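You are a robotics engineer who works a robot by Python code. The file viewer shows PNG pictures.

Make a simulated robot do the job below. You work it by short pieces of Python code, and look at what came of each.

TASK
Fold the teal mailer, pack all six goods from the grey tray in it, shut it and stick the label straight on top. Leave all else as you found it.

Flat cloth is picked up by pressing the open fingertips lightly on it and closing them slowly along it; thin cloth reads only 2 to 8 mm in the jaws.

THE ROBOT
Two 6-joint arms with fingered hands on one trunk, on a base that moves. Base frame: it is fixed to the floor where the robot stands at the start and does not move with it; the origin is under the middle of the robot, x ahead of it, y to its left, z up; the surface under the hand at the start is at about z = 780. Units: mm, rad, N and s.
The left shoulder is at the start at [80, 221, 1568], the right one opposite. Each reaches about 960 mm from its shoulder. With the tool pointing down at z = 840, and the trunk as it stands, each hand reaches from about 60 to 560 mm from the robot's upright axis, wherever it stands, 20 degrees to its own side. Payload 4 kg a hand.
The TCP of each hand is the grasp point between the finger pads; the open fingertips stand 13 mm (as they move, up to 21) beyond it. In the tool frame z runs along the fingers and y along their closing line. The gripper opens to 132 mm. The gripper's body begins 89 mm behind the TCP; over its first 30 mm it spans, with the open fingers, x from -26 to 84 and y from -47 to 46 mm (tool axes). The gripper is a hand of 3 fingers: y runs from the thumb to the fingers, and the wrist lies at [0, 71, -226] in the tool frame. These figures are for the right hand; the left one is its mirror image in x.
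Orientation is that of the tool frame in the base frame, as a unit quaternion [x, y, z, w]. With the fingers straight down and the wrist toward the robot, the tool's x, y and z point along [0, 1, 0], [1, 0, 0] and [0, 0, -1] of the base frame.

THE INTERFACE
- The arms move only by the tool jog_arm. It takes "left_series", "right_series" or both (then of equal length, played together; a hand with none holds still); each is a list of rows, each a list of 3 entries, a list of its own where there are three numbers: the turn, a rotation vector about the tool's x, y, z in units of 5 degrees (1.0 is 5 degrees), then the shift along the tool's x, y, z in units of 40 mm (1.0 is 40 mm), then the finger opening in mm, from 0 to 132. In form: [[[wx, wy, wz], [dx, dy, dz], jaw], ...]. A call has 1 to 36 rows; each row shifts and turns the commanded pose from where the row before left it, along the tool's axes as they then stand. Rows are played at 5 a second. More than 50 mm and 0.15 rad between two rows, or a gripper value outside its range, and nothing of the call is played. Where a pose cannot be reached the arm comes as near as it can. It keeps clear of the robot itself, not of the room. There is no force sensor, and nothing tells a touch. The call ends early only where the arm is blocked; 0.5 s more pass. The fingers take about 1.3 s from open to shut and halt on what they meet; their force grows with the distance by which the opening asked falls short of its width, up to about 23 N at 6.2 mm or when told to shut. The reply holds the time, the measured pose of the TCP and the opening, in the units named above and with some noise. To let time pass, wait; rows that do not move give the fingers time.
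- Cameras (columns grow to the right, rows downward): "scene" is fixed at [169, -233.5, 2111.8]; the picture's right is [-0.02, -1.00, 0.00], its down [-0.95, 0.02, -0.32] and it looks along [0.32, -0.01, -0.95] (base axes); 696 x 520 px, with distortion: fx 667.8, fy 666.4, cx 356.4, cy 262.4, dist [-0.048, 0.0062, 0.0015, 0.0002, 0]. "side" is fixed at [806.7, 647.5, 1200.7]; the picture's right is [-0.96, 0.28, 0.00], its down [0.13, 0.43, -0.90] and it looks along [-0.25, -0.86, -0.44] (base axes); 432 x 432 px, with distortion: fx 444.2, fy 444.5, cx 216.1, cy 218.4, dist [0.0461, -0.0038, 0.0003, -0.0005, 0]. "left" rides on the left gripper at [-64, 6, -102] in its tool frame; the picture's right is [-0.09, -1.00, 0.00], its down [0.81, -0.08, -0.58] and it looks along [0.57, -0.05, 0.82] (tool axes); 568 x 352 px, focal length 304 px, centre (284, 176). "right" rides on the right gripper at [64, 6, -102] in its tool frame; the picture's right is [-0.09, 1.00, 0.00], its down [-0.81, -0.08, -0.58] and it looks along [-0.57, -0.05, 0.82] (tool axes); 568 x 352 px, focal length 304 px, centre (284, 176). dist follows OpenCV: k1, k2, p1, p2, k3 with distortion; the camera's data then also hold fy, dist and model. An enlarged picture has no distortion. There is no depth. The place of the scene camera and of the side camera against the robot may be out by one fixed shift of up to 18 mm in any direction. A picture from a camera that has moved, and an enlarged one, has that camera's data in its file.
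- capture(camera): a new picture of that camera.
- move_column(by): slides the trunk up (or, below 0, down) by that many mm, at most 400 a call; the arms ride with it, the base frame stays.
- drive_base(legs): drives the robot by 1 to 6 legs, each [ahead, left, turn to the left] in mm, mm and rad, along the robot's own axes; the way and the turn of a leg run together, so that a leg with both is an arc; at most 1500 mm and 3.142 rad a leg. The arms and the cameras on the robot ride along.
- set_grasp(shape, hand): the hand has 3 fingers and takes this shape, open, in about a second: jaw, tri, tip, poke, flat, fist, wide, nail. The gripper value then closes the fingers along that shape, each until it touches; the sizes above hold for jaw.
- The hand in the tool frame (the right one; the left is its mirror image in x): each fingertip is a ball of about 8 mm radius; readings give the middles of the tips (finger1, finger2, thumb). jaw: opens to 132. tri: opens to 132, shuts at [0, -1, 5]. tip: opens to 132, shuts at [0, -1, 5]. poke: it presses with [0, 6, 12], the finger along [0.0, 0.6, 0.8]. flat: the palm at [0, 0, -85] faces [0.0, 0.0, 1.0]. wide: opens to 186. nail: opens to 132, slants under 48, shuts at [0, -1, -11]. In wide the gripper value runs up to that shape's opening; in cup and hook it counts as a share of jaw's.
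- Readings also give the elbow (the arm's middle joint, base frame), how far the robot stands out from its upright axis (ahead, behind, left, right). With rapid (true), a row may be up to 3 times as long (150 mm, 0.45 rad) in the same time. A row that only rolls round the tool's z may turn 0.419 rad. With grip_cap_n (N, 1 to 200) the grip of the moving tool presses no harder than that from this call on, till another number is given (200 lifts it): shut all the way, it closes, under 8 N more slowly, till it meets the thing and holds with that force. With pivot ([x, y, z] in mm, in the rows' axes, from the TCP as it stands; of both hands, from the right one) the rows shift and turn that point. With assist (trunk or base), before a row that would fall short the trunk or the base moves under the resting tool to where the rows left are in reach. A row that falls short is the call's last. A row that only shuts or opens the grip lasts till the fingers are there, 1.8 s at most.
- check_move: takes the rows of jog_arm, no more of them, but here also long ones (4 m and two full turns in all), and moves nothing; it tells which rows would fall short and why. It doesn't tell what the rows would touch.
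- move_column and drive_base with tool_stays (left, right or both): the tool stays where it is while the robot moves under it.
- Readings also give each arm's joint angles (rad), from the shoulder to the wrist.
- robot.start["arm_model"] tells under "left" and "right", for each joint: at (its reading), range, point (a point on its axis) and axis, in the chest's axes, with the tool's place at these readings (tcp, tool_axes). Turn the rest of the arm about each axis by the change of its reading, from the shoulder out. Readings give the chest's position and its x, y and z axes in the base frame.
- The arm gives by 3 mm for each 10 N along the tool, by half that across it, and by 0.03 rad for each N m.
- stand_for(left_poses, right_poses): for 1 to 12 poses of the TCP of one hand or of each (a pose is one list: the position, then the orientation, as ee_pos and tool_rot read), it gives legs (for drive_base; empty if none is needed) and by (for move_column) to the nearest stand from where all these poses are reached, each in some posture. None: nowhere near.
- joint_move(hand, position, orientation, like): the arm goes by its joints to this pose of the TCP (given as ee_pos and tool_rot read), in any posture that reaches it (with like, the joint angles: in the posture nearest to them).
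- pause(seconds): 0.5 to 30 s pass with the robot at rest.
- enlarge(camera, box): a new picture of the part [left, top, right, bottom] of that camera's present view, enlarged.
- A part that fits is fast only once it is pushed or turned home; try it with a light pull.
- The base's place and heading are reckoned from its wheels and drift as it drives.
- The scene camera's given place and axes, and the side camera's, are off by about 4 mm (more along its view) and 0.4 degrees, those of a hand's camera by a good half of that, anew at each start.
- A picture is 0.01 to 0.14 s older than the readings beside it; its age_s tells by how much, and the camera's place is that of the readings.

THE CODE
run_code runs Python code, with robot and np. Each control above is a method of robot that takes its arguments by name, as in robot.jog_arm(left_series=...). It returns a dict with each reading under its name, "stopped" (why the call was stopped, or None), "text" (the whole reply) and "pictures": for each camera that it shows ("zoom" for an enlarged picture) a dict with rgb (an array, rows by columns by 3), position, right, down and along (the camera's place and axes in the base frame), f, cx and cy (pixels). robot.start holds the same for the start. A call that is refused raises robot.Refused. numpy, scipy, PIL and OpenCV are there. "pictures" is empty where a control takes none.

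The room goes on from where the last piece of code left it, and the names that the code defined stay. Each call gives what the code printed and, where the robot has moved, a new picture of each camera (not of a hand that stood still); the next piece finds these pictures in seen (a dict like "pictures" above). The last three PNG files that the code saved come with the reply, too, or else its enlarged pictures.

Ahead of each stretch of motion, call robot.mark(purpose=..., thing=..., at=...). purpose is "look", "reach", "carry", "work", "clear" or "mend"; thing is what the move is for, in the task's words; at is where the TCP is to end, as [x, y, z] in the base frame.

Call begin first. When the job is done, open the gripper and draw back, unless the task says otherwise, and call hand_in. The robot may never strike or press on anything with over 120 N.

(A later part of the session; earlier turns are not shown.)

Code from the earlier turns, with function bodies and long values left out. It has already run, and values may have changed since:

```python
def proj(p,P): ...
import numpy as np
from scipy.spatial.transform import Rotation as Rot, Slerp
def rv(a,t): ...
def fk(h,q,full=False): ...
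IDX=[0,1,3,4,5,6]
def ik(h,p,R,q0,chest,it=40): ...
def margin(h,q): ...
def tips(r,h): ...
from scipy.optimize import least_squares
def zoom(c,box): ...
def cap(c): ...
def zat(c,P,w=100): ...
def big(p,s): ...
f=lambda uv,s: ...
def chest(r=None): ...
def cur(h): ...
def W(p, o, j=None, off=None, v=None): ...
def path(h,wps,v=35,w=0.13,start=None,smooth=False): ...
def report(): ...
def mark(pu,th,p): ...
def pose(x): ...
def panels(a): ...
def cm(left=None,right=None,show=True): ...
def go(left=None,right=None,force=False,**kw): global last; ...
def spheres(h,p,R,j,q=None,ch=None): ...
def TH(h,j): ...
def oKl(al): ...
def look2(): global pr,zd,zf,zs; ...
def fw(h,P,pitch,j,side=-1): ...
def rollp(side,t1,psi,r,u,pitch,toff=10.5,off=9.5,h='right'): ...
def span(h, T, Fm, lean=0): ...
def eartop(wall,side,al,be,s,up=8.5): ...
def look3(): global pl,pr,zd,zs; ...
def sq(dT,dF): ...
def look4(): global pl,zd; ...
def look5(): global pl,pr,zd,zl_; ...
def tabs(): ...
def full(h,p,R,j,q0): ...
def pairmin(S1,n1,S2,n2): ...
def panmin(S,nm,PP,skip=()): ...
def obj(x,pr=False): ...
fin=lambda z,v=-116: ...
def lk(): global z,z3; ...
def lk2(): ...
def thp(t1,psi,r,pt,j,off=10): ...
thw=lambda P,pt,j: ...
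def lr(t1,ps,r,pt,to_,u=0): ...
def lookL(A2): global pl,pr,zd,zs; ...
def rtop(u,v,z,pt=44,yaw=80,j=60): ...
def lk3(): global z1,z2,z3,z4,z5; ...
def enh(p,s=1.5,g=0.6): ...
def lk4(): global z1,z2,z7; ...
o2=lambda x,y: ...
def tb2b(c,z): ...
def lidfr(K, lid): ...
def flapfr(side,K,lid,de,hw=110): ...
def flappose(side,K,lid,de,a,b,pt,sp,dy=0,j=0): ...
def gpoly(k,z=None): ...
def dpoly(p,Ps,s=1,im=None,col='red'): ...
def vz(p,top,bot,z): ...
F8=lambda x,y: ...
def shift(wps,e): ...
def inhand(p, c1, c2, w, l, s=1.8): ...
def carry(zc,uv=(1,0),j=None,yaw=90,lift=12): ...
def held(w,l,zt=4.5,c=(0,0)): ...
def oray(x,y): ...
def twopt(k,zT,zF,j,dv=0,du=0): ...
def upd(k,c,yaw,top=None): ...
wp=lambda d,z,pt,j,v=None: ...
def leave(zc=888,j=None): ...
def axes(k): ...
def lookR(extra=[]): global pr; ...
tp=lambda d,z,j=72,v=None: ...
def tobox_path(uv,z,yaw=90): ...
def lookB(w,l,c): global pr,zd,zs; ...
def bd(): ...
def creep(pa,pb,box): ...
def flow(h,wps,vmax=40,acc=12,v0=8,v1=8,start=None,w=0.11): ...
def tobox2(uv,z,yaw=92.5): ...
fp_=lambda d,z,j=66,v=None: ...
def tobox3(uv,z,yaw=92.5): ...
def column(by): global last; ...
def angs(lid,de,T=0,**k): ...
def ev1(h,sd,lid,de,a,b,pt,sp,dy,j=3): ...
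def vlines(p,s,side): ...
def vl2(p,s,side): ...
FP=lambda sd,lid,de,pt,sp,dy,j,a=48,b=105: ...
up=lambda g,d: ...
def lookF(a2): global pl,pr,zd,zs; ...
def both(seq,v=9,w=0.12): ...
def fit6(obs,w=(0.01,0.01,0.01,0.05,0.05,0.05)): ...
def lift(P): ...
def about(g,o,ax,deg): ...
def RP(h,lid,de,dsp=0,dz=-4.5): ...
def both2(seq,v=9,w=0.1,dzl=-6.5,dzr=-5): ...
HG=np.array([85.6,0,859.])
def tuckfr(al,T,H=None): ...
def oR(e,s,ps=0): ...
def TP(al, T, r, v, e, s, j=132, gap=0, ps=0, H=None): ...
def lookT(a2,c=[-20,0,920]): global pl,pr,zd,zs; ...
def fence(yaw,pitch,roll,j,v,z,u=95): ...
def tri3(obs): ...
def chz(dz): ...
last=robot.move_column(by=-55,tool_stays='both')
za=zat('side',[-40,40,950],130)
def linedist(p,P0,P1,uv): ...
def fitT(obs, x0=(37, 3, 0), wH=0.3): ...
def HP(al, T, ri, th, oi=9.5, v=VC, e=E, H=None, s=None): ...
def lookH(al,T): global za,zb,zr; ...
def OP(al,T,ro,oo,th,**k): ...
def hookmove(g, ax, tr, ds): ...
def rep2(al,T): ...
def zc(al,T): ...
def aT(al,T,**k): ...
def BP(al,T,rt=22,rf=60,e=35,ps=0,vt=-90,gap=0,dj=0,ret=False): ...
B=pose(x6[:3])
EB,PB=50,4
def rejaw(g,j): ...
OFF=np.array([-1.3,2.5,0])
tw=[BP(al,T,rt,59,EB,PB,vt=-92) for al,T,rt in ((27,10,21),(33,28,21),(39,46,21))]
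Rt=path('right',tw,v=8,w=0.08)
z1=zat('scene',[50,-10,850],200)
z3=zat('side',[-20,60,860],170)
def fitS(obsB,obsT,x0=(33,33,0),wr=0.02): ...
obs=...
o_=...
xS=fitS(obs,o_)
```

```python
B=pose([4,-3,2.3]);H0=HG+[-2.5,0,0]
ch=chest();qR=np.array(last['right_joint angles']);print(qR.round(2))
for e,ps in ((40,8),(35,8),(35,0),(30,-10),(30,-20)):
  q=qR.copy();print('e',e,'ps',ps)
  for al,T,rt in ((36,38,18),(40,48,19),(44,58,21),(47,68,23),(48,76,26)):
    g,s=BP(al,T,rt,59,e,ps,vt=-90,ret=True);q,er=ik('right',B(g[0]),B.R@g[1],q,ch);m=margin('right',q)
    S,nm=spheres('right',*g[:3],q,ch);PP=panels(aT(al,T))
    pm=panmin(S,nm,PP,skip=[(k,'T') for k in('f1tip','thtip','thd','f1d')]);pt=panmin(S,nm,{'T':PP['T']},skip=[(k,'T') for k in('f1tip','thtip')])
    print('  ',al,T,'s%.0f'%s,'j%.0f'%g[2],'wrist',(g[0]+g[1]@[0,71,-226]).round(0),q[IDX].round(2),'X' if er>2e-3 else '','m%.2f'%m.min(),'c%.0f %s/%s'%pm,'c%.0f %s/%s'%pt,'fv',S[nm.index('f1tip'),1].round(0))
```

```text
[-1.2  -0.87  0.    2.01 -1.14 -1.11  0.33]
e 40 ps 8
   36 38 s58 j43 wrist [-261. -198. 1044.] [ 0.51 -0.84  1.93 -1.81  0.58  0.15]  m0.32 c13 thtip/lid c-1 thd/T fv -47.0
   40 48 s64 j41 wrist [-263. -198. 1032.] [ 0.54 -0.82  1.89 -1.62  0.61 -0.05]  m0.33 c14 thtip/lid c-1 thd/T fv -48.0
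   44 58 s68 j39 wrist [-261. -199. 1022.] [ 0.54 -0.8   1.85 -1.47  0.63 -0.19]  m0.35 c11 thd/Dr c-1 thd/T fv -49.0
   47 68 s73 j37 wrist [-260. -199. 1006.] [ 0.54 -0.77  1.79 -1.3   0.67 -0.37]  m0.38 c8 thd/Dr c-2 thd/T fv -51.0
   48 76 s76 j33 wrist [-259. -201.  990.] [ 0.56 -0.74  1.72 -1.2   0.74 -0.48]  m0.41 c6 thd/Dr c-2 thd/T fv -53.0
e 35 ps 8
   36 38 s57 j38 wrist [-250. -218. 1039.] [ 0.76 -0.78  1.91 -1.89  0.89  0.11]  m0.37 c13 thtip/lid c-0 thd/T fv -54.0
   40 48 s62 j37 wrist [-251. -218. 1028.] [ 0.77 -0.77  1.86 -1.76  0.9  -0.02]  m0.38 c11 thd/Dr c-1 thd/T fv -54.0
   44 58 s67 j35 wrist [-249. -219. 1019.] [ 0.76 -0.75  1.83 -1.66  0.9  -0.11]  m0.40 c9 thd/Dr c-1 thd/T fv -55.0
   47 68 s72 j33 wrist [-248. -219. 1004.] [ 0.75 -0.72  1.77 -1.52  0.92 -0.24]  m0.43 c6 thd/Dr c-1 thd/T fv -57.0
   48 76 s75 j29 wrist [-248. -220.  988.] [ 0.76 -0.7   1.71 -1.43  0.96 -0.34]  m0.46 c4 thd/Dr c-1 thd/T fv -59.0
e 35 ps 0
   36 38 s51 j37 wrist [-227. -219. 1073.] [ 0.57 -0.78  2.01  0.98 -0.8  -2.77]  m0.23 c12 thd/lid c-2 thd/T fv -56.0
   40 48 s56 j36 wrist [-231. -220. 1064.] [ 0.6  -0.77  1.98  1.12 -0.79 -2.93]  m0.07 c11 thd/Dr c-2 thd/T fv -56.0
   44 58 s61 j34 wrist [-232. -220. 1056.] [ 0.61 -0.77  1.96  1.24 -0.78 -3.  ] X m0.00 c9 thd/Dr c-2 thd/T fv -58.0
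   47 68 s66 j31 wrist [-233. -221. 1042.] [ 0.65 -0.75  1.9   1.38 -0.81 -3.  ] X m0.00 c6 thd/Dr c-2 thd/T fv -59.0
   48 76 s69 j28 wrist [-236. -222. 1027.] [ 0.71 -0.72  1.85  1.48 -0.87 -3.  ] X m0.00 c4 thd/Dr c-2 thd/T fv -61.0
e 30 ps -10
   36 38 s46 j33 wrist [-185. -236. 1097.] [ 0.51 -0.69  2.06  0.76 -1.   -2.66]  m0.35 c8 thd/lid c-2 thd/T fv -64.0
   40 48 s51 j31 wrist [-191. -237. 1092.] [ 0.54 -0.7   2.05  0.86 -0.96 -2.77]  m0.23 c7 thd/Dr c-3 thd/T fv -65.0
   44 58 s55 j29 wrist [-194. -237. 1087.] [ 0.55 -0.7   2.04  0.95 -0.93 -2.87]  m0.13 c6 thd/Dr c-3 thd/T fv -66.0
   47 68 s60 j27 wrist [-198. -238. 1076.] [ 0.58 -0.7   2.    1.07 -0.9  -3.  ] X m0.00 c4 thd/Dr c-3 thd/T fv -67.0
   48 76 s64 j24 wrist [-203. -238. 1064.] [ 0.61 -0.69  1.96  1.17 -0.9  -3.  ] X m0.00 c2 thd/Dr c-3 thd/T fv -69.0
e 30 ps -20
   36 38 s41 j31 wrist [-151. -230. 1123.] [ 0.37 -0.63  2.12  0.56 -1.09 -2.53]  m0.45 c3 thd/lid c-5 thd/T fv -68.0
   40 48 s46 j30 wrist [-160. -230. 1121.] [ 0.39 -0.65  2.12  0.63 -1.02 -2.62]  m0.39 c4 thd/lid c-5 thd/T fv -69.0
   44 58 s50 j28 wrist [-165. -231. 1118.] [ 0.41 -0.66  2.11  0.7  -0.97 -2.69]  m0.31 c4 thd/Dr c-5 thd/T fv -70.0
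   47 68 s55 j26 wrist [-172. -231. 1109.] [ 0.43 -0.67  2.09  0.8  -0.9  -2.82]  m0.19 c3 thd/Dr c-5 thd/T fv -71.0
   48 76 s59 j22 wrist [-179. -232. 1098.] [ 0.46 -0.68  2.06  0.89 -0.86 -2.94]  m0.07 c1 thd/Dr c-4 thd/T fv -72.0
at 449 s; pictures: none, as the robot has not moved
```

```python
def show(L,q=None,ch_=None,step=1):
    q=np.array(last['right_joint angles']) if q is None else q
    for i,g in enumerate(L):
        q,er=ik('right',B(g[0]),B.R@g[1],q,ch_ or chest());m=margin('right',q)
        if i%step==0 or i==len(L)-1:print('  ',g[0].round(0),'j%.0f'%g[2],'wrist',(g[0]+g[1]@[0,71,-226]).round(0),q[IDX].round(2),'X' if er>2e-3 else '','m%.2f'%m.min())
    return q
print('shoulder',B.inv(ch[0]+ch[1]@fk('right',qR,True)[2][1]).round(0),'axis',B.inv(ch[0]).round(0),'elbow',B.inv(last['right_elbow']).round(0))
g=cur('right');Pf=g[0]+g[1]@[12,g[2]/2+8,5];print(Pf,g[2])
def FPo(al,T,r,s,e,ps,j,v,o_=9.0):
    C,td,o=tuckfr(al,T,H0);return W(C+r*td+o_*o+[0,v,0]+OFF,oR(e,s,ps),j,[12,j/2+8,5])
for ps in (4,-6,-14):
    print('ps',ps)
    wp=[FPo(33,45,56,68+(ps-4)*1.0,50,ps,44,-42),FPo(33,64,54,82+(ps-4)*1.0,50,ps,38,-44),FPo(33,70,54,76+(ps-4)*1.0,56,ps,110,-40),FPo(33,103,52,76+(ps-4),56,ps,132,-40),FPo(24,103,52,80+(ps-4),56,ps,132,-40)]
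    L=path('right',wp,v=12,w=0.1);show(L,step=5);cm(right=L)
```

```text
shoulder [-292. -183. 1514.] axis [-378.   34. 1514.] elbow [-375. -424. 1243.]
[-102.75505928  -30.22137176  958.78355779] 49.34698217702795
ps 4
   [-85. -63. 951.] j47 wrist [-285. -150. 1044.] [-1.33 -0.84  1.93 -1.21 -1.22  0.44]  m0.31
   [-78. -75. 927.] j62 wrist [-297. -158.  960.] [-1.75 -0.71  1.6  -1.27 -1.65  0.78]  m0.12
   [ -44. -100.  902.] j126 wrist [-265. -167.  952.] [-0.45 -0.69  1.56 -2.09 -0.69  0.85]  m0.47
   [ -41. -102.  874.] j132 wrist [-265. -170.  908.] [-0.39 -0.59  1.35 -2.34 -0.78  1.09]  m0.52
check_move: right hand would fall short: row 5 (row 5: joint 1 at its end (1 is at the shoulder); short by 4.0 mm and 0.087 rad; another posture of the arm reaches the last pose; with assist the robot looks for a place from which the rows are in reach)
right fingertips at the last pose, as now bent (base frame): [[473.0, -114.0, 867.0], [477.0, -119.0, 890.0], [488.0, -179.0, 869.0]]
ps -6
   [-84. -62. 952.] j47 wrist [-271. -149. 1068.] [-0.96 -0.86  2.01 -1.17 -0.91  0.1 ]  m0.29
   [-75. -73. 929.] j62 wrist [-280. -156. 1013.] [-1.12 -0.8   1.81 -1.45 -1.08  0.34]  m0.35
   [-40. -98. 905.] j126 wrist [-244. -165. 1004.] [-0.3  -0.74  1.77 -1.76 -0.43  0.26]  m0.41
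   [ -37. -100.  877.] j132 wrist [-248. -167.  962.] [-0.28 -0.67  1.6  -2.12 -0.49  0.62]  m0.48
check_move: every row is in reach
ps -14
   [-83. -61. 955.] j48 wrist [-268. -147. 1076.] [-0.93 -0.86  2.04 -1.12 -0.89  0.04]  m0.29
   [-80. -62. 937.] j40 wrist [-257. -150. 1067.] [-0.7  -0.84  2.01 -1.2  -0.68 -0.26]  m0.32
   [-50. -90. 917.] j116 wrist [-234. -156. 1052.] [-0.38 -0.78  1.94 -1.2  -0.5  -0.43]  m0.37
   [-33. -97. 879.] j132 wrist [-226. -162. 1000.] [-0.24 -0.69  1.75 -1.62 -0.36 -0.06]  m0.46
check_move: every row is in reach
at 449 s; pictures: scene, side
```

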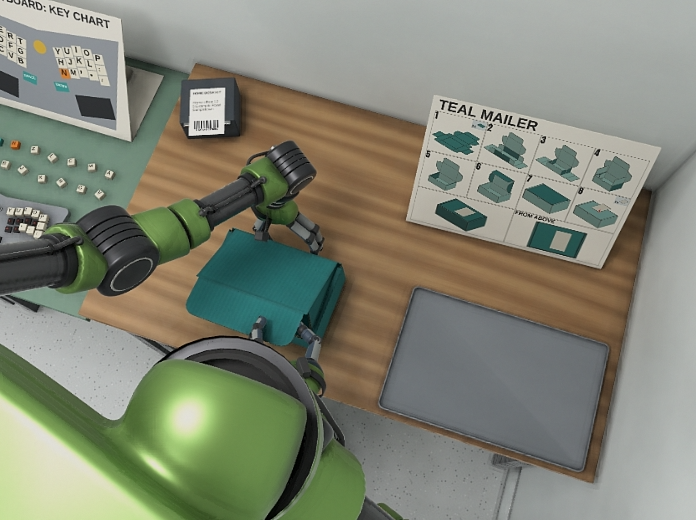

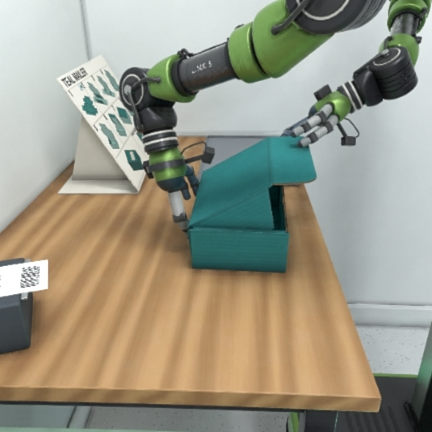

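```python
Q=Rot.from_euler('zyx',[0,xS[4],xS[5]],degrees=True).as_matrix()
def tF(al,T):
    C,td,o=tuckfr(al,T,H0);return C,np.array([td,np.cross(o,td),o]).T
g=cur('right');p_=Q.T@(g[0]-[0,0,780+xS[3]])+[0,0,780];R_=Q.T@g[1]
C,M=tF(31.7,26.6);Grel=(M.T@(p_-C),M.T@R_);print(Grel[0],M[:,1])
def GP(al,T,lean=0,j=None,dt=0):
    C,M=tF(al,T);gg=(C+M@(Grel[0]+[dt,0,0]),M@Grel[1],g[2],None)
    a=gg[0]+gg[1]@[12,g[2]/2+8,5];b=gg[0]+gg[1]@[0,-g[2]/2-9,4]
    gg=about(gg,a,a-b,lean)
    return (gg[0],gg[1],j or g[2],None)
for lean in (-12,12):
    gg=GP(33,62,lean);print(lean,(gg[0]+gg[1]@[0,71,-226]).round(0))
```

```text
[35.48022247 70.46866907  5.10929274] [ 0. -1.  0.]
-12 [-290. -159.  861.]
12 [-299. -155.  957.]
at 449 s; pictures: none, as the robot has not moved
```

```python
for al,lean in ((33,20),(33,28),(38,15),(38,22)):
    print('al',al,'lean',lean)
    L=path('right',[GP(32+(al-32)*.3,36,lean*.4),GP(32+(al-32)*.7,50,lean*.8),GP(al,63,lean)],v=10,w=0.1);q=show(L,step=4);cm(right=L)
    S,nm=spheres('right',*L[-1]);PP=panels(aT(al,63))
    print('    ',panmin(S,nm,PP,skip=[(k,'T') for k in('f1tip','thtip','thd','f1d')]),panmin(S,nm,{'T':PP['T']},skip=[(k,'T') for k in('f1tip','thtip','thd')]))
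    C,td,o=tuckfr(al,63,H0);print('    ',[(nm[k],((S[k,:3]-C)@td).round(0),((S[k,:3]-C)@o).round(0),S[k,1].round(0)) for k in range(len(nm)) if nm[k] in('thtip','thd','f1tip','f1d','f2tip')][:8])
```

```text
al 33 lean 20
   [-83. -65. 952.] j49 wrist [-278. -150. 1057.] [-1.11 -0.85  1.98 -1.19 -1.04  0.29]  m0.30
   [-80. -69. 935.] j49 wrist [-292. -149. 1003.] [-1.53 -0.77  1.78 -1.29 -1.46  0.5 ]  m0.34
   [-79. -69. 932.] j49 wrist [-296. -148.  984.] [-1.64 -0.74  1.7  -1.3  -1.59  0.55]  m0.23
check_move: every row is in reach
     (np.float64(7.336550955064228), 'thd', 'Dr') (np.float64(3.6381274739254845), 'f1d', 'T')
     [('f1tip', np.float64(54.0), np.float64(6.0), np.float64(-41.0)), ('f1d', np.float64(62.0), np.float64(12.0), np.float64(-42.0)), ('f1d', np.float64(69.0), np.float64(19.0), np.float64(-44.0)), ('f2tip', np.float64(38.0), np.float64(23.0), np.float64(-39.0)), ('thtip', np.float64(15.0), np.float64(-9.0), np.float64(-93.0)), ('thd', np.float64(18.0), np.float64(-5.0), np.float64(-103.0)), ('thd', np.float64(21.0), np.float64(-1.0), np.float64(-113.0)), ('thd', np.float64(25.0), np.float64(3.0), np.float64(-124.0))]
al 33 lean 28
   [-83. -65. 952.] j49 wrist [-275. -149. 1063.] [-1.05 -0.85  2.   -1.17 -0.99  0.22]  m0.30
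   [-79. -69. 935.] j49 wrist [-284. -141. 1030.] [-1.33 -0.8   1.88 -1.27 -1.3   0.28]  m0.35
   [-78. -68. 932.] j49 wrist [-289. -138. 1014.] [-1.46 -0.77  1.81 -1.29 -1.44  0.33]  m0.38
check_move: every row is in reach
     (np.float64(7.590584682252979), 'thd', 'Dr') (np.float64(4.501642547204437), 'f1d', 'T')
     [('f1tip', np.float64(54.0), np.float64(6.0), np.float64(-41.0)), ('f1d', np.float64(61.0), np.float64(13.0), np.float64(-42.0)), ('f1d', np.float64(67.0), np.float64(21.0), np.float64(-43.0)), ('f2tip', np.float64(36.0), np.float64(21.0), np.float64(-37.0)), ('thtip', np.float64(15.0), np.float64(-9.0), np.float64(-93.0)), ('thd', np.float64(17.0), np.float64(-4.0), np.float64(-103.0)), ('thd', np.float64(20.0), np.float64(1.0), np.float64(-113.0)), ('thd', np.float64(22.0), np.float64(6.0), np.float64(-123.0))]
al 38 lean 15
   [-82. -65. 954.] j49 wrist [-277. -151. 1058.] [-1.09 -0.85  1.98 -1.2  -1.02  0.29]  m0.30
   [-74. -70. 946.] j49 wrist [-285. -153. 1014.] [-1.31 -0.8   1.82 -1.39 -1.26  0.48]  m0.35
   [-72. -69. 945.] j49 wrist [-288. -152.  997.] [-1.39 -0.77  1.75 -1.43 -1.37  0.54]  m0.38
check_move: every row is in reach
     (np.float64(7.099942828234491), 'thd', 'Dr') (np.float64(2.928048304334723), 'f1d', 'T')
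     [('f1tip', np.float64(54.0), np.float64(6.0), np.float64(-41.0)), ('f1d', np.float64(62.0), np.float64(12.0), np.float64(-43.0)), ('f1d', np.float64(70.0), np.float64(18.0), np.float64(-44.0)), ('f2tip', np.float64(39.0), np.float64(25.0), np.float64(-40.0)), ('thtip', np.float64(15.0), np.float64(-9.0), np.float64(-93.0)), ('thd', np.float64(18.0), np.float64(-6.0), np.float64(-103.0)), ('thd', np.float64(22.0), np.float64(-3.0), np.float64(-114.0)), ('thd', np.float64(26.0), np.float64(1.0), np.float64(-124.0))]
al 38 lean 22
   [-82. -65. 954.] j49 wrist [-274. -150. 1063.] [-1.03 -0.86  2.   -1.18 -0.97  0.23]  m0.30
   [-74. -69. 947.] j49 wrist [-278. -148. 1037.] [-1.14 -0.82  1.9  -1.34 -1.12  0.28]  m0.33
   [-71. -69. 945.] j49 wrist [-281. -146. 1024.] [-1.25 -0.8   1.85 -1.38 -1.24  0.34]  m0.36
check_move: every row is in reach
     (np.float64(7.3776481378651635), 'thd', 'Dr') (np.float64(3.7527504837147863), 'f1d', 'T')
     [('f1tip', np.float64(54.0), np.float64(6.0), np.float64(-41.0)), ('f1d', np.float64(61.0), np.float64(13.0), np.float64(-42.0)), ('f1d', np.float64(68.0), np.float64(20.0), np.float64(-44.0)), ('f2tip', np.float64(38.0), np.float64(23.0), np.float64(-39.0)), ('thtip', np.float64(15.0), np.float64(-9.0), np.float64(-93.0)), ('thd', np.float64(18.0), np.float64(-5.0), np.float64(-103.0)), ('thd', np.float64(21.0), np.float64(-1.0), np.float64(-113.0)), ('thd', np.float64(24.0), np.float64(4.0), np.float64(-123.0))]
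at 449 s; pictures: scene, side
```

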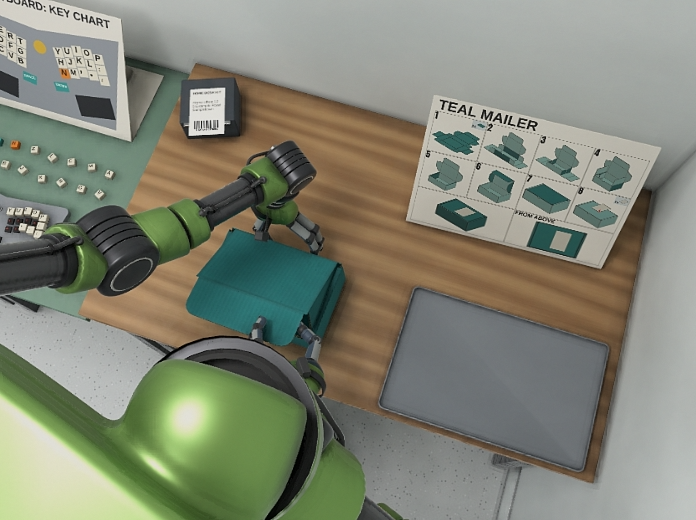

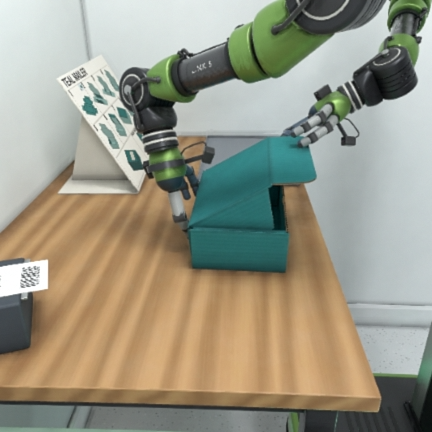

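```python
Rt=path('right',[GP(32,36,8),GP(33.5,50,16),GP(35,63,22)],v=8,w=0.08);print(len(Rt))
mark('work','tuck flap of the lid',Rt[-1][0])
go(right=Rt);print(last['right_fingertips'])
lookH(35,63);rep2(35,63)
```

```text
7
left p [9.940e+01 1.000e-01 8.291e+02] err [ 1.6 -0.7  0.2] rot err [0.  0.3 0.4] w 91.4 tips [[91.3, -51.2, 844.7], [113.8, -51.1, 837.4], [93.1, 50.9, 807.6]]
right p [-75.  -69.3 938.7] err [ 0.8 -0.4  1.4] rot err [ 1.2 -0.1  0.4] w 46.8 tips [[-96.3, -35.9, 929.2], [-84.4, -42.4, 951.4], [-52.7, -91.5, 934.4]]
t 451.1 stopped None chest z 1514.3
[[12.5, 38.2, 6.4], [-11.6, 28.4, 5.9], [-0.3, -31.4, 4.6]]
r,o 55.1 8.1
r,o 34.1 22.1
55.1 8.1 -35.9
34.1 22.1 -42.4
14.1 -7.8 -91.5
at 451 s; pictures: scene, right, side, a.png, b.png
```

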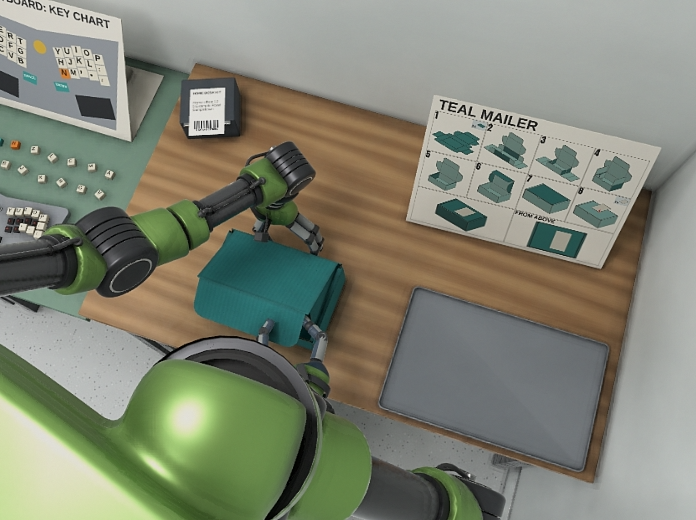

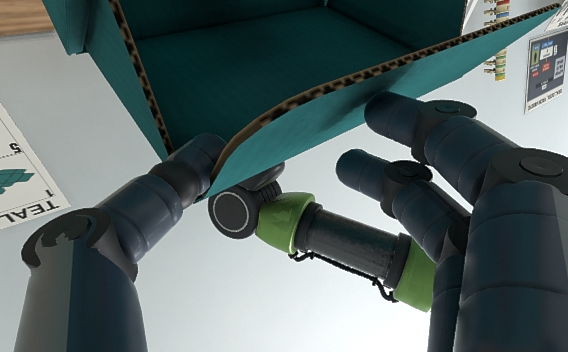

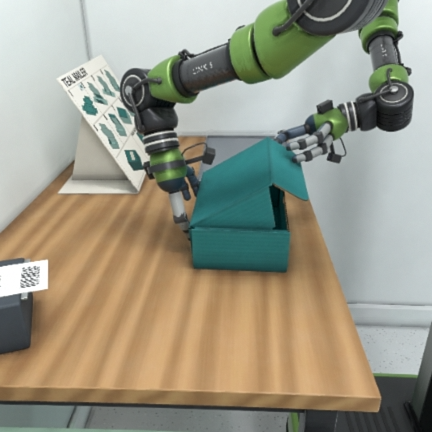

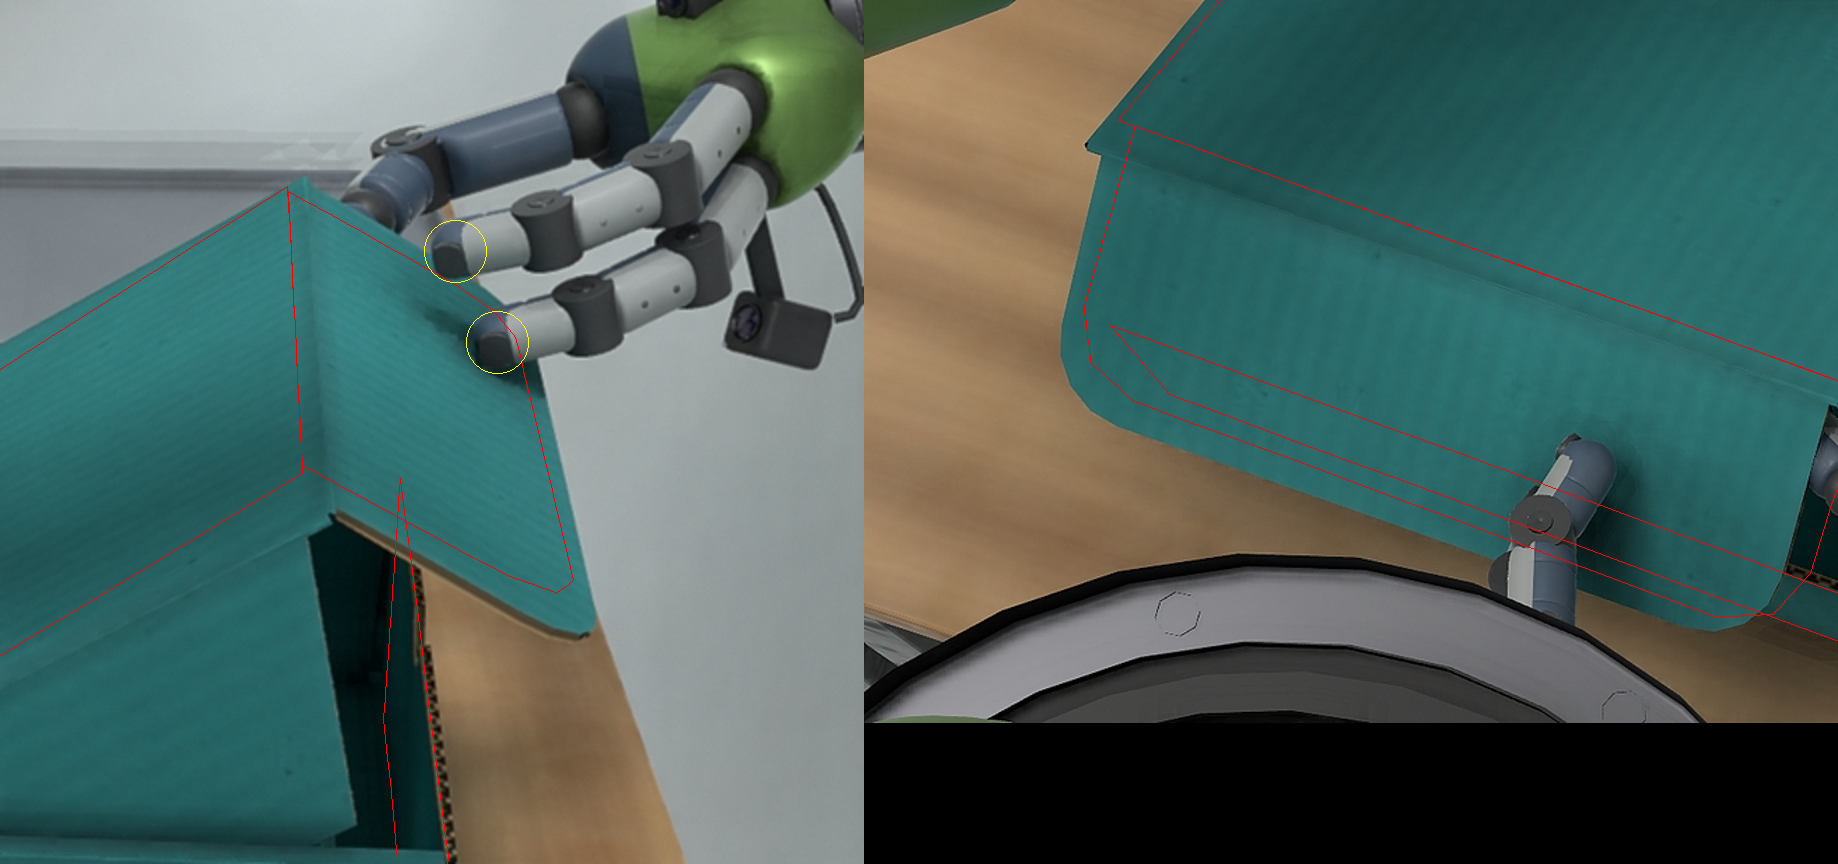

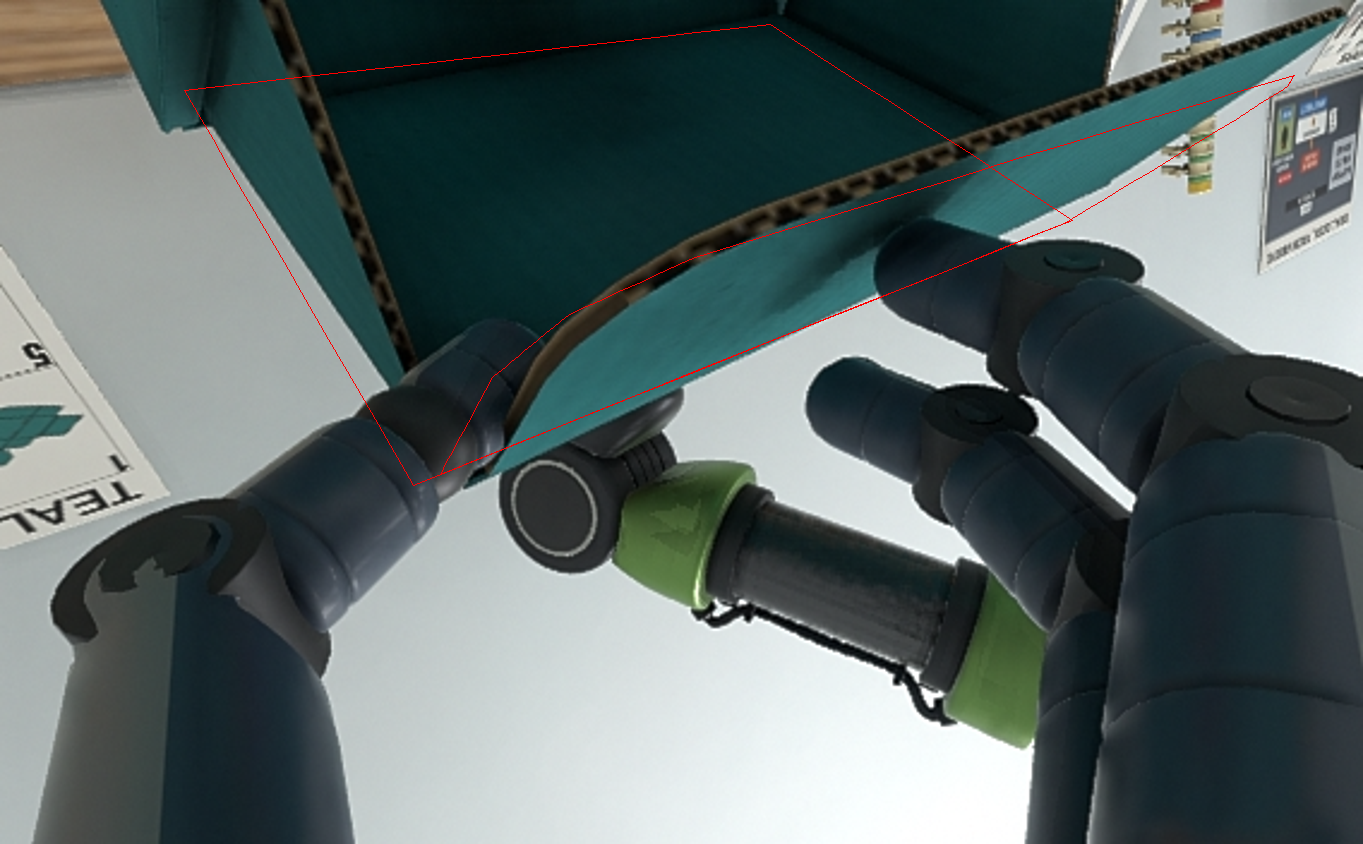

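```python
z1=zat('scene',[30,-10,860],210);z3=zat('side',[-20,60,860],170)
big(z1,1.8).save('a.png');big(z3,2.2).save('c.png');enh(zoom('right',[150,80,430,250]),2.2,0.6).save('b.png')
```

```text
at 451 s; pictures: a.png, c.png, b.png
```

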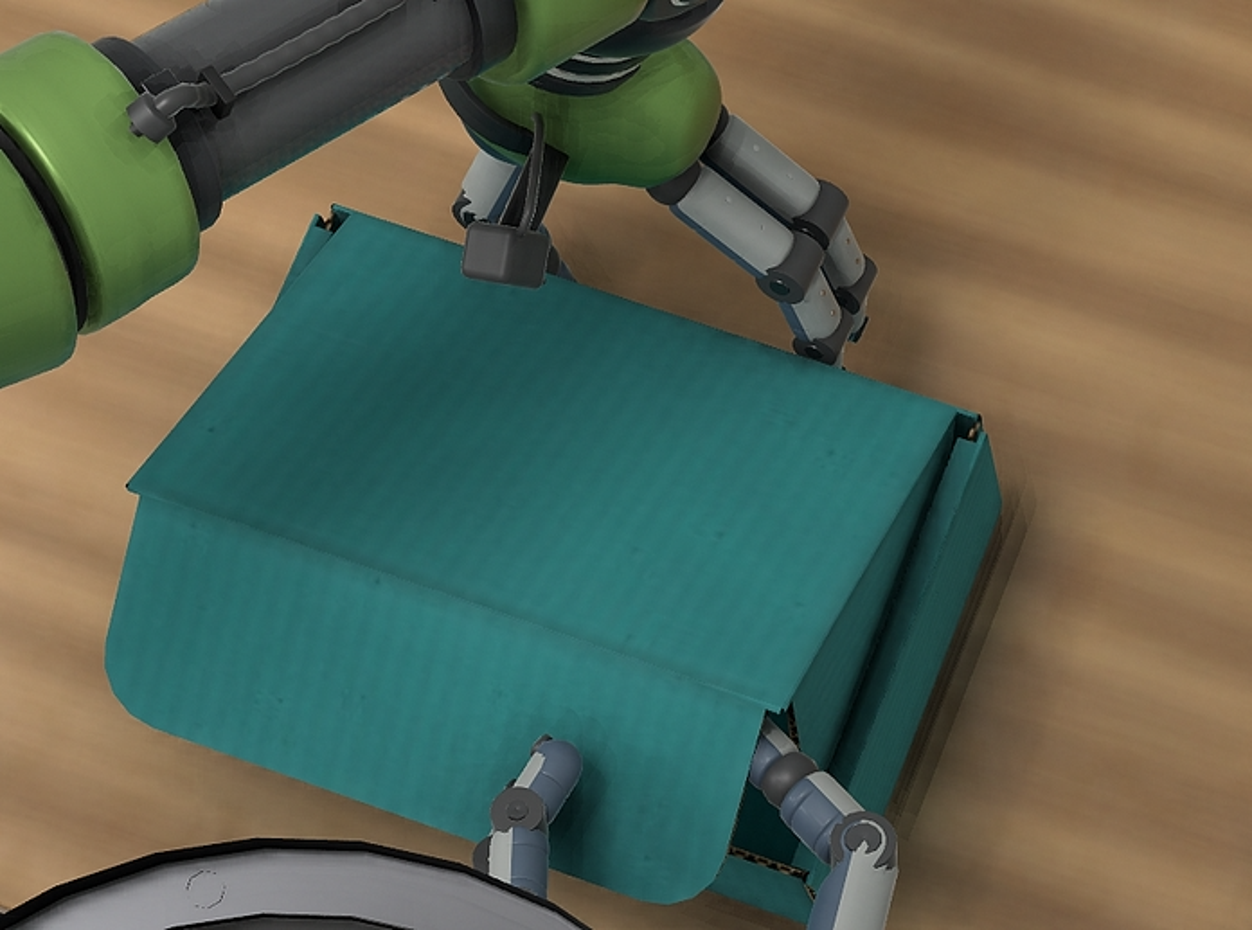

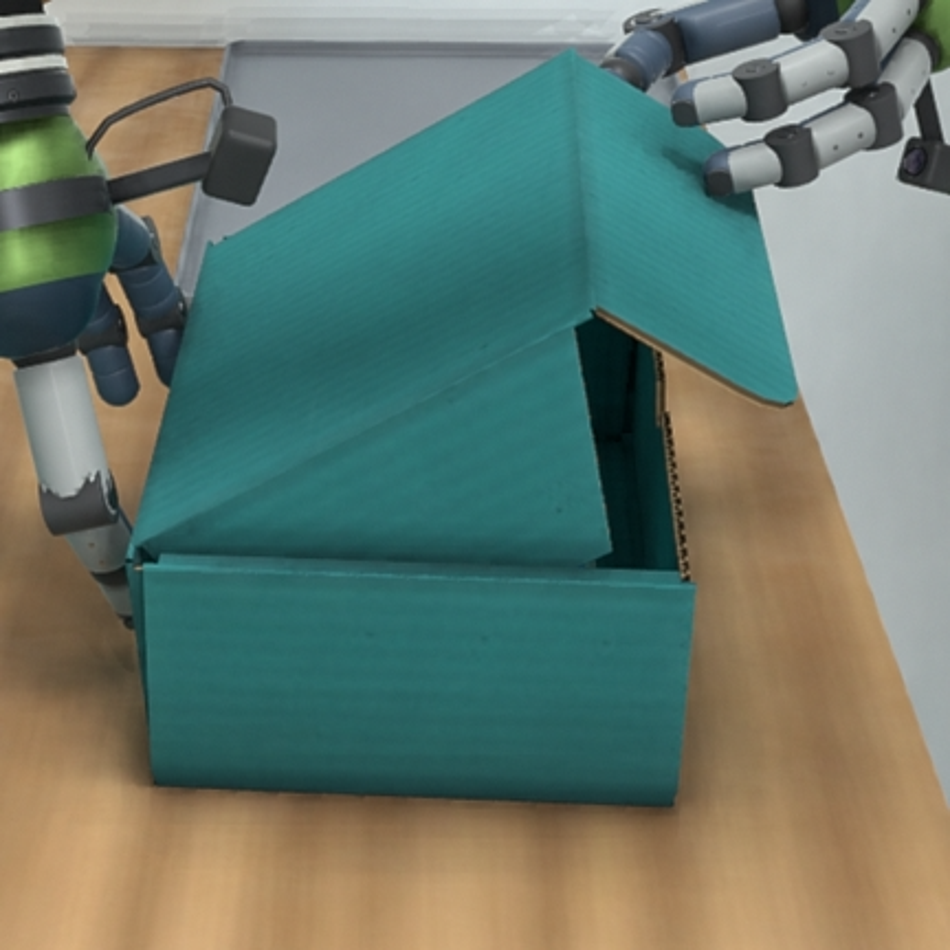

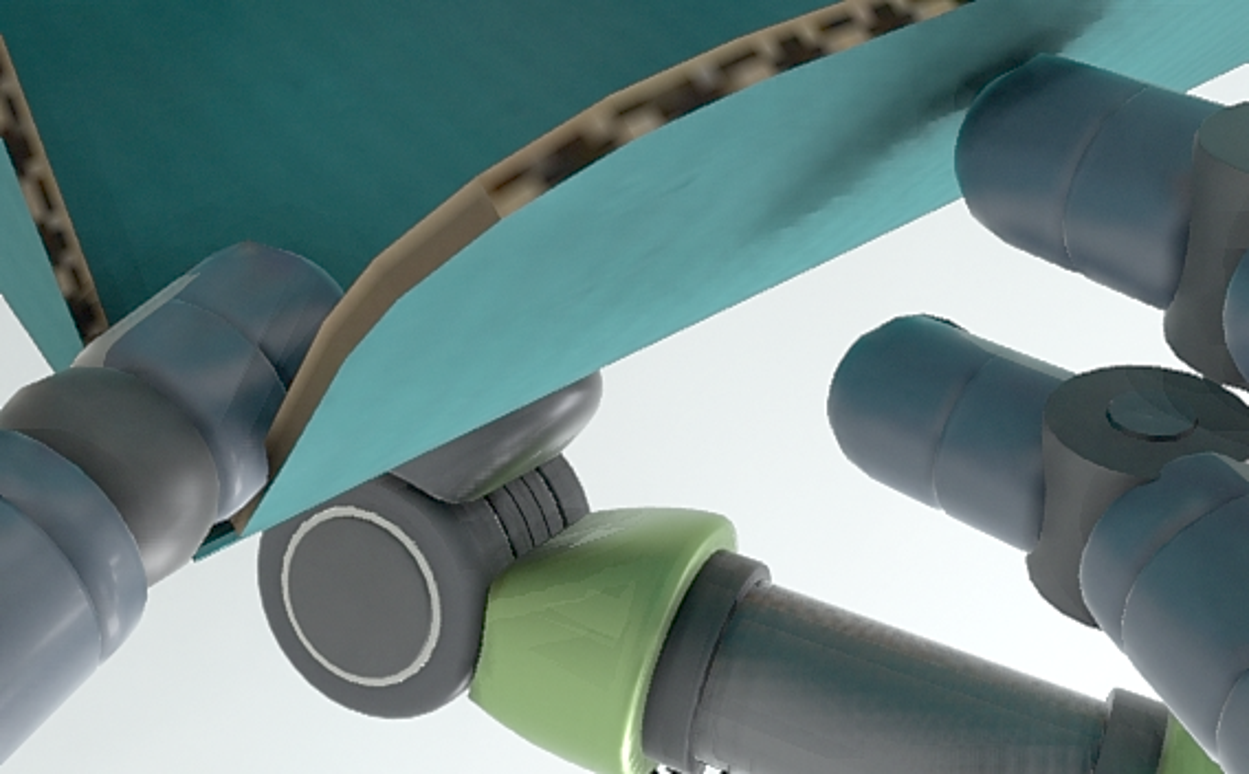

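```python
obs=[(z1,f((316,215),1.8),[80,120.5,861.5]),(z1,f((985,432),1.8),[80,-120.5,861.5]),(z1,f((1001,508),1.8),[80,-120.5,781]),
(z3,f((144,571),2.2),[80,120.5,861.5]),(z3,f((695,589),2.2),[-80,120.5,861.5]),(z3,f((674,805),2.2),[-80,120.5,781]),(z3,f((153,783),2.2),[80,120.5,781])]
o_=[(za,f((333,517),2),0,0,110),(za,f((303,178),2),0,1,-110),(za,f((552,420),2),71,0),(za,f((596,625),2),71,0,85),
(z1,f((127,486),1.8),0,0,110),(z1,f((784,711),1.8),0,0,-110),(z1,f((250,765),1.8),71,0),(z1,f((600,888),1.8),71,0)]
xS=fitS(obs,o_,x0=(33,60,0));report()
```

```text
du dv yaw dz pitch roll [-1.1 -0.4  0.4  4.7 -0.1 -3. ] al T dH [32.  61.1 -1.9] res [ 1.7  0.2 -0.9 -0.4 -0.4 -0.3  0.6 -1.8 -0.2 -1.2 -0.1  1.4  0.3  1.5
  0.9  1.3  2.2  0.4  0.1  0.6 -1.   0.5  0.2 -0.2 -0.3 -1.8 -1.8]
 r,o,v 50.6 6.9 -42.3
 r,o,v 29.6 20.2 -49.9
 r,o,v 11.8 -12.1 -98.3
 corners z [np.float64(778.3), np.float64(790.8), np.float64(778.6), np.float64(791.1)] tip [-109.7    0.   906.7]
left p [9.940e+01 1.000e-01 8.291e+02] err [ 1.6 -0.7  0.2] rot err [0.  0.3 0.4] w 91.4 tips [[91.3, -51.2, 844.7], [113.8, -51.1, 837.4], [93.1, 50.9, 807.6]]
right p [-75.  -69.3 938.7] err [ 0.8 -0.4  1.4] rot err [ 1.2 -0.1  0.4] w 46.8 tips [[-96.3, -35.9, 929.2], [-84.4, -42.4, 951.4], [-52.7, -91.5, 934.4]]
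t 451.1 stopped None chest z 1514.3
at 451 s; pictures: none, as the robot has not moved
```

```python
B=pose(xS[:3]);H0=HG+[-2,0,0];OFF=np.array([-0.8,0.5,-1])
g=cur('right');Pf=g[0]+g[1]@[12,g[2]/2+8,5]
def blend(seq,n):
    # seq: list of (al,T,r,R,j,v,dH); f1-based poses
    k=np.arange(len(seq));sl=Slerp(k,Rot.from_matrix([s[3] for s in seq]));out=[];info=[]
    t=np.concatenate([np.linspace(i,i+1,m+1)[1:] for i,m in enumerate(n)])
    for x in t:
        al,T,r,j,v,dH=[np.interp(x,k,[s[i] for s in seq]) for i in(0,1,2,4,5,6)]
        C,td,o=tuckfr(al,T,H0+[dH,0,0]);out.append(W(C+r*td+7.5*o+[0,v,0]+OFF,sl(x).as_matrix(),j,[12,j/2+8,5])[:3]);info.append((al,T,dH))
    return out,info
def audit(L,info):
    q=np.array(last['right_joint angles'])
    for gg,(al,T,dH) in zip(L,info):
        q,er=ik('right',B(gg[0]),B.R@gg[1],q,chest());S,nm=spheres('right',gg[0]-[dH,0,0],gg[1],gg[2]);PP=panels(aT(al,T));C,td,o=tuckfr(al,T,H0)
        th=[i for i,n in enumerate(nm) if n.startswith('th')];S2=S[th];n2=[nm[i] for i in th]
        k=nm.index('thtip');k2=nm.index('f2tip')
        print('al%.0f T%.0f j%.0f'%(al,T,gg[2]),'th(%.0f,%.0f,%.0f)'%((S[k,:3]-C)@td,(S[k,:3]-C)@o,S[k,1]),'f2o %.0f'%((S[k2,:3]-C)@o),'Dr %.0f T %.0f'%(panmin(S2,n2,{'a':PP['Dr']})[0],panmin(S2,n2,{'a':PP['T']})[0]),'%.0f %s/%s'%panmin(S,nm,{k_:PP[k_] for k_ in('F','R','Ri','lid')}),q[IDX].round(2),'X' if er>2e-3 else '')
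seq=[(32.5,61,50.6,Q.T@g[1],g[2],-42,0),(32.5,68,49,oR(64,48,-12),49,-42,4),(33,78,47,oR(60,52,-8),85,-42,5),(33.5,90,46,oR(57,62,-6),120,-42,5),(33,102,45,oR(56,72,-6),132,-42,5)]
L,info=blend(seq,[4,4,3,3]);audit(L,info);print(Pf,L[0][0]+L[0][1]@[12,L[0][2]/2+8,5]);cm(right=L)
```

```text
al32 T63 j49 th(16,-13,-95) f2o 22 Dr 5 T -4 10 thd/lid [-1.3  -0.79  1.84 -1.29 -1.28  0.33] 
al32 T64 j49 th(17,-14,-96) f2o 19 Dr 5 T -3 10 thd/lid [-1.13 -0.79  1.93 -1.21 -1.17  0.1 ] 
al32 T66 j49 th(19,-15,-97) f2o 16 Dr 4 T -3 11 thd/lid [-1.   -0.78  2.   -1.09 -1.13 -0.15] 
al32 T68 j49 th(21,-15,-97) f2o 12 Dr 4 T -3 10 thd/lid [-0.91 -0.75  2.06 -0.96 -1.16 -0.38] 
al33 T70 j58 th(19,-21,-105) f2o 12 Dr -3 T 5 12 thd/lid [-0.84 -0.76  2.04 -0.98 -1.07 -0.38] 
al33 T73 j67 th(18,-27,-113) f2o 11 Dr -9 T 14 15 thd/lid [-0.76 -0.76  2.02 -0.99 -0.98 -0.38] 
al33 T76 j76 th(18,-33,-120) f2o 11 Dr -1 T 23 18 thtip/lid [-0.67 -0.77  2.   -1.01 -0.88 -0.39] 
al33 T78 j85 th(18,-40,-128) f2o 10 Dr 6 T 32 18 f2tip/lid [-0.57 -0.77  1.98 -1.03 -0.77 -0.4 ] 
al33 T82 j97 th(17,-48,-137) f2o 10 Dr 15 T 43 18 f2tip/lid [-0.48 -0.77  1.94 -1.13 -0.65 -0.33] 
al33 T86 j108 th(16,-56,-146) f2o 10 Dr 25 T 54 17 f2tip/lid [-0.37 -0.76  1.89 -1.27 -0.51 -0.23] 
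al34 T90 j120 th(16,-64,-155) f2o 10 Dr 34 T 63 17 f2tip/lid [-0.24 -0.75  1.84 -1.48 -0.37 -0.07] 
al33 T94 j124 th(16,-67,-158) f2o 10 Dr 37 T 65 16 f2tip/lid [-0.2  -0.73  1.8  -1.76 -0.34  0.19] 
al33 T98 j128 th(17,-70,-161) f2o 9 Dr 40 T 66 16 f2tip/lid [-0.16 -0.72  1.75 -2.06 -0.34  0.48] 
al33 T102 j132 th(17,-74,-163) f2o 9 Dr 43 T 67 15 f2tip/lid [-0.11 -0.7   1.7  -2.36 -0.36  0.76] 
[-93.75831056 -39.63455562 927.491119  ] [-94.06852129 -41.5        922.47075194]
check_move: every row is in reach
at 451 s; pictures: scene, side
```

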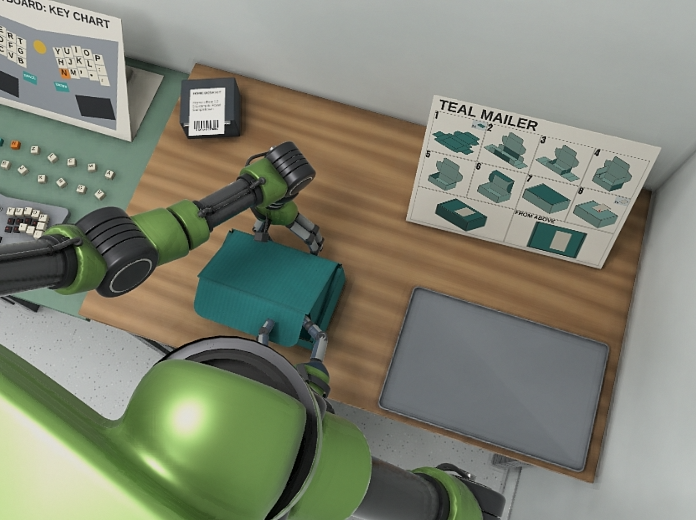

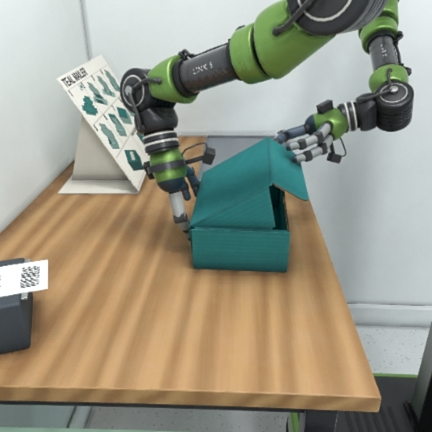

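```python
def TT(al,T,rf,th,Rprev,lean=0,vf=-42):
    # f1 at (rf,7.5,vf), thumb at th=(r,o,v); orientation: least turn from Rprev, then lean about that line
    C,td,o=tuckfr(al,T,H0);a=C+rf*td+7.5*o+[0,vf,0];b=C+th[0]*td+th[1]*o+[0,th[2],0];d=a-b
    j=np.sqrt(d@d-145)-17;d0=Rprev@[12,j+17,1];ax=np.cross(d0,d);an=np.arctan2(np.linalg.norm(ax),d0@d)
    R=rv(d,np.radians(lean))@rv(ax,an)@Rprev;return R,j
def distal(R,j,al,T):
    ph=np.radians(np.interp(j,[0,132],[50,-10]));return np.degrees(np.arccos(-(R@[0,-np.sin(ph),np.cos(ph)])@tuckfr(al,T,H0)[2]))
R0=Q.T@g[1];print(distal(R0,49,32,61))
R1,j1=TT(32.5,65,50,(22,-13.5,-105),R0,3);R2,j2=TT(32.5,68,49.5,(32,-16,-124),R1,5);R3,j3=TT(33,76,48,(30,-38,-145),R2,5)
for R,j,al,T in((R1,j1,32.5,65),(R2,j2,32.5,68),(R3,j3,33,76)):print(j,distal(R,j,al,T))
seq=[(32.3,61,50.6,R0,g[2],-42,0),(32.5,65,50,R1,j1,-42,3),(32.5,68,49.5,R2,j2,-42,5),(33,76,48,R3,j3,-42,5),(33.5,90,46,oR(58,64,0),128,-42,5),(33,102,45,oR(57,74,-2),132,-42,5)]
L,info=blend(seq,[3,3,3,3,3]);audit(L,info);cm(right=L);print([distal(s[3],s[4],s[0],s[1]).round(0) for s in seq])
```

```text
45.60066274714825
54.05631569396206 37.5456023642632
69.2409415533017 28.86155428184191
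96.39422383878288 25.901152141127948
al32 T62 j51 th(17,-12,-98) f2o 23 Dr 6 T -3 11 thtip/lid [-1.56 -0.75  1.75 -1.25 -1.52  0.54] 
al32 T64 j52 th(20,-13,-101) f2o 22 Dr 5 T -1 14 thtip/lid [-1.57 -0.74  1.76 -1.19 -1.56  0.54] 
al32 T65 j54 th(23,-14,-104) f2o 22 Dr 4 T 1 17 thtip/lid [-1.56 -0.73  1.77 -1.15 -1.59  0.54] 
al32 T66 j59 th(26,-16,-111) f2o 21 Dr 3 T 6 20 thtip/lid [-1.54 -0.72  1.79 -1.1  -1.61  0.51] 
al32 T67 j64 th(29,-16,-117) f2o 20 Dr 5 T 10 24 thtip/lid [-1.52 -0.71  1.81 -1.06 -1.63  0.49] 
al32 T68 j69 th(33,-17,-123) f2o 19 Dr 10 T 14 27 f2tip/lid [-1.49 -0.69  1.83 -1.01 -1.66  0.47] 
al33 T71 j78 th(32,-23,-131) f2o 17 Dr 11 T 24 25 f2tip/lid [-1.37 -0.72  1.85 -1.05 -1.52  0.4 ] 
al33 T73 j87 th(31,-31,-138) f2o 15 Dr 16 T 34 23 f2tip/lid [-1.21 -0.75  1.86 -1.1  -1.35  0.32] 
al33 T76 j96 th(31,-39,-144) f2o 14 Dr 22 T 43 21 f2tip/lid [-1.   -0.76  1.87 -1.15 -1.14  0.21] 
al33 T81 j107 th(29,-47,-152) f2o 13 Dr 30 T 54 20 f2tip/lid [-0.79 -0.76  1.84 -1.27 -0.93  0.18] 
al33 T85 j117 th(27,-56,-159) f2o 12 Dr 37 T 63 18 f2tip/lid [-0.53 -0.76  1.81 -1.43 -0.67  0.17] 
al34 T90 j128 th(25,-67,-165) f2o 11 Dr 43 T 69 17 f2tip/lid [-0.25 -0.74  1.78 -1.66 -0.4   0.24] 
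al33 T94 j129 th(25,-68,-165) f2o 10 Dr 44 T 69 17 f2tip/lid [-0.24 -0.73  1.73 -1.89 -0.41  0.45] 
al33 T98 j131 th(24,-69,-166) f2o 10 Dr 45 T 69 16 f2tip/lid [-0.21 -0.71  1.69 -2.12 -0.43  0.65] 
al33 T102 j132 th(23,-71,-166) f2o 10 Dr 46 T 69 16 f2tip/lid [-0.17 -0.69  1.64 -2.33 -0.46  0.84] 
check_move: every row is in reach
[np.float64(46.0), np.float64(38.0), np.float64(29.0), np.float64(26.0), np.float64(41.0), np.float64(43.0)]
at 451 s; pictures: scene, side
```

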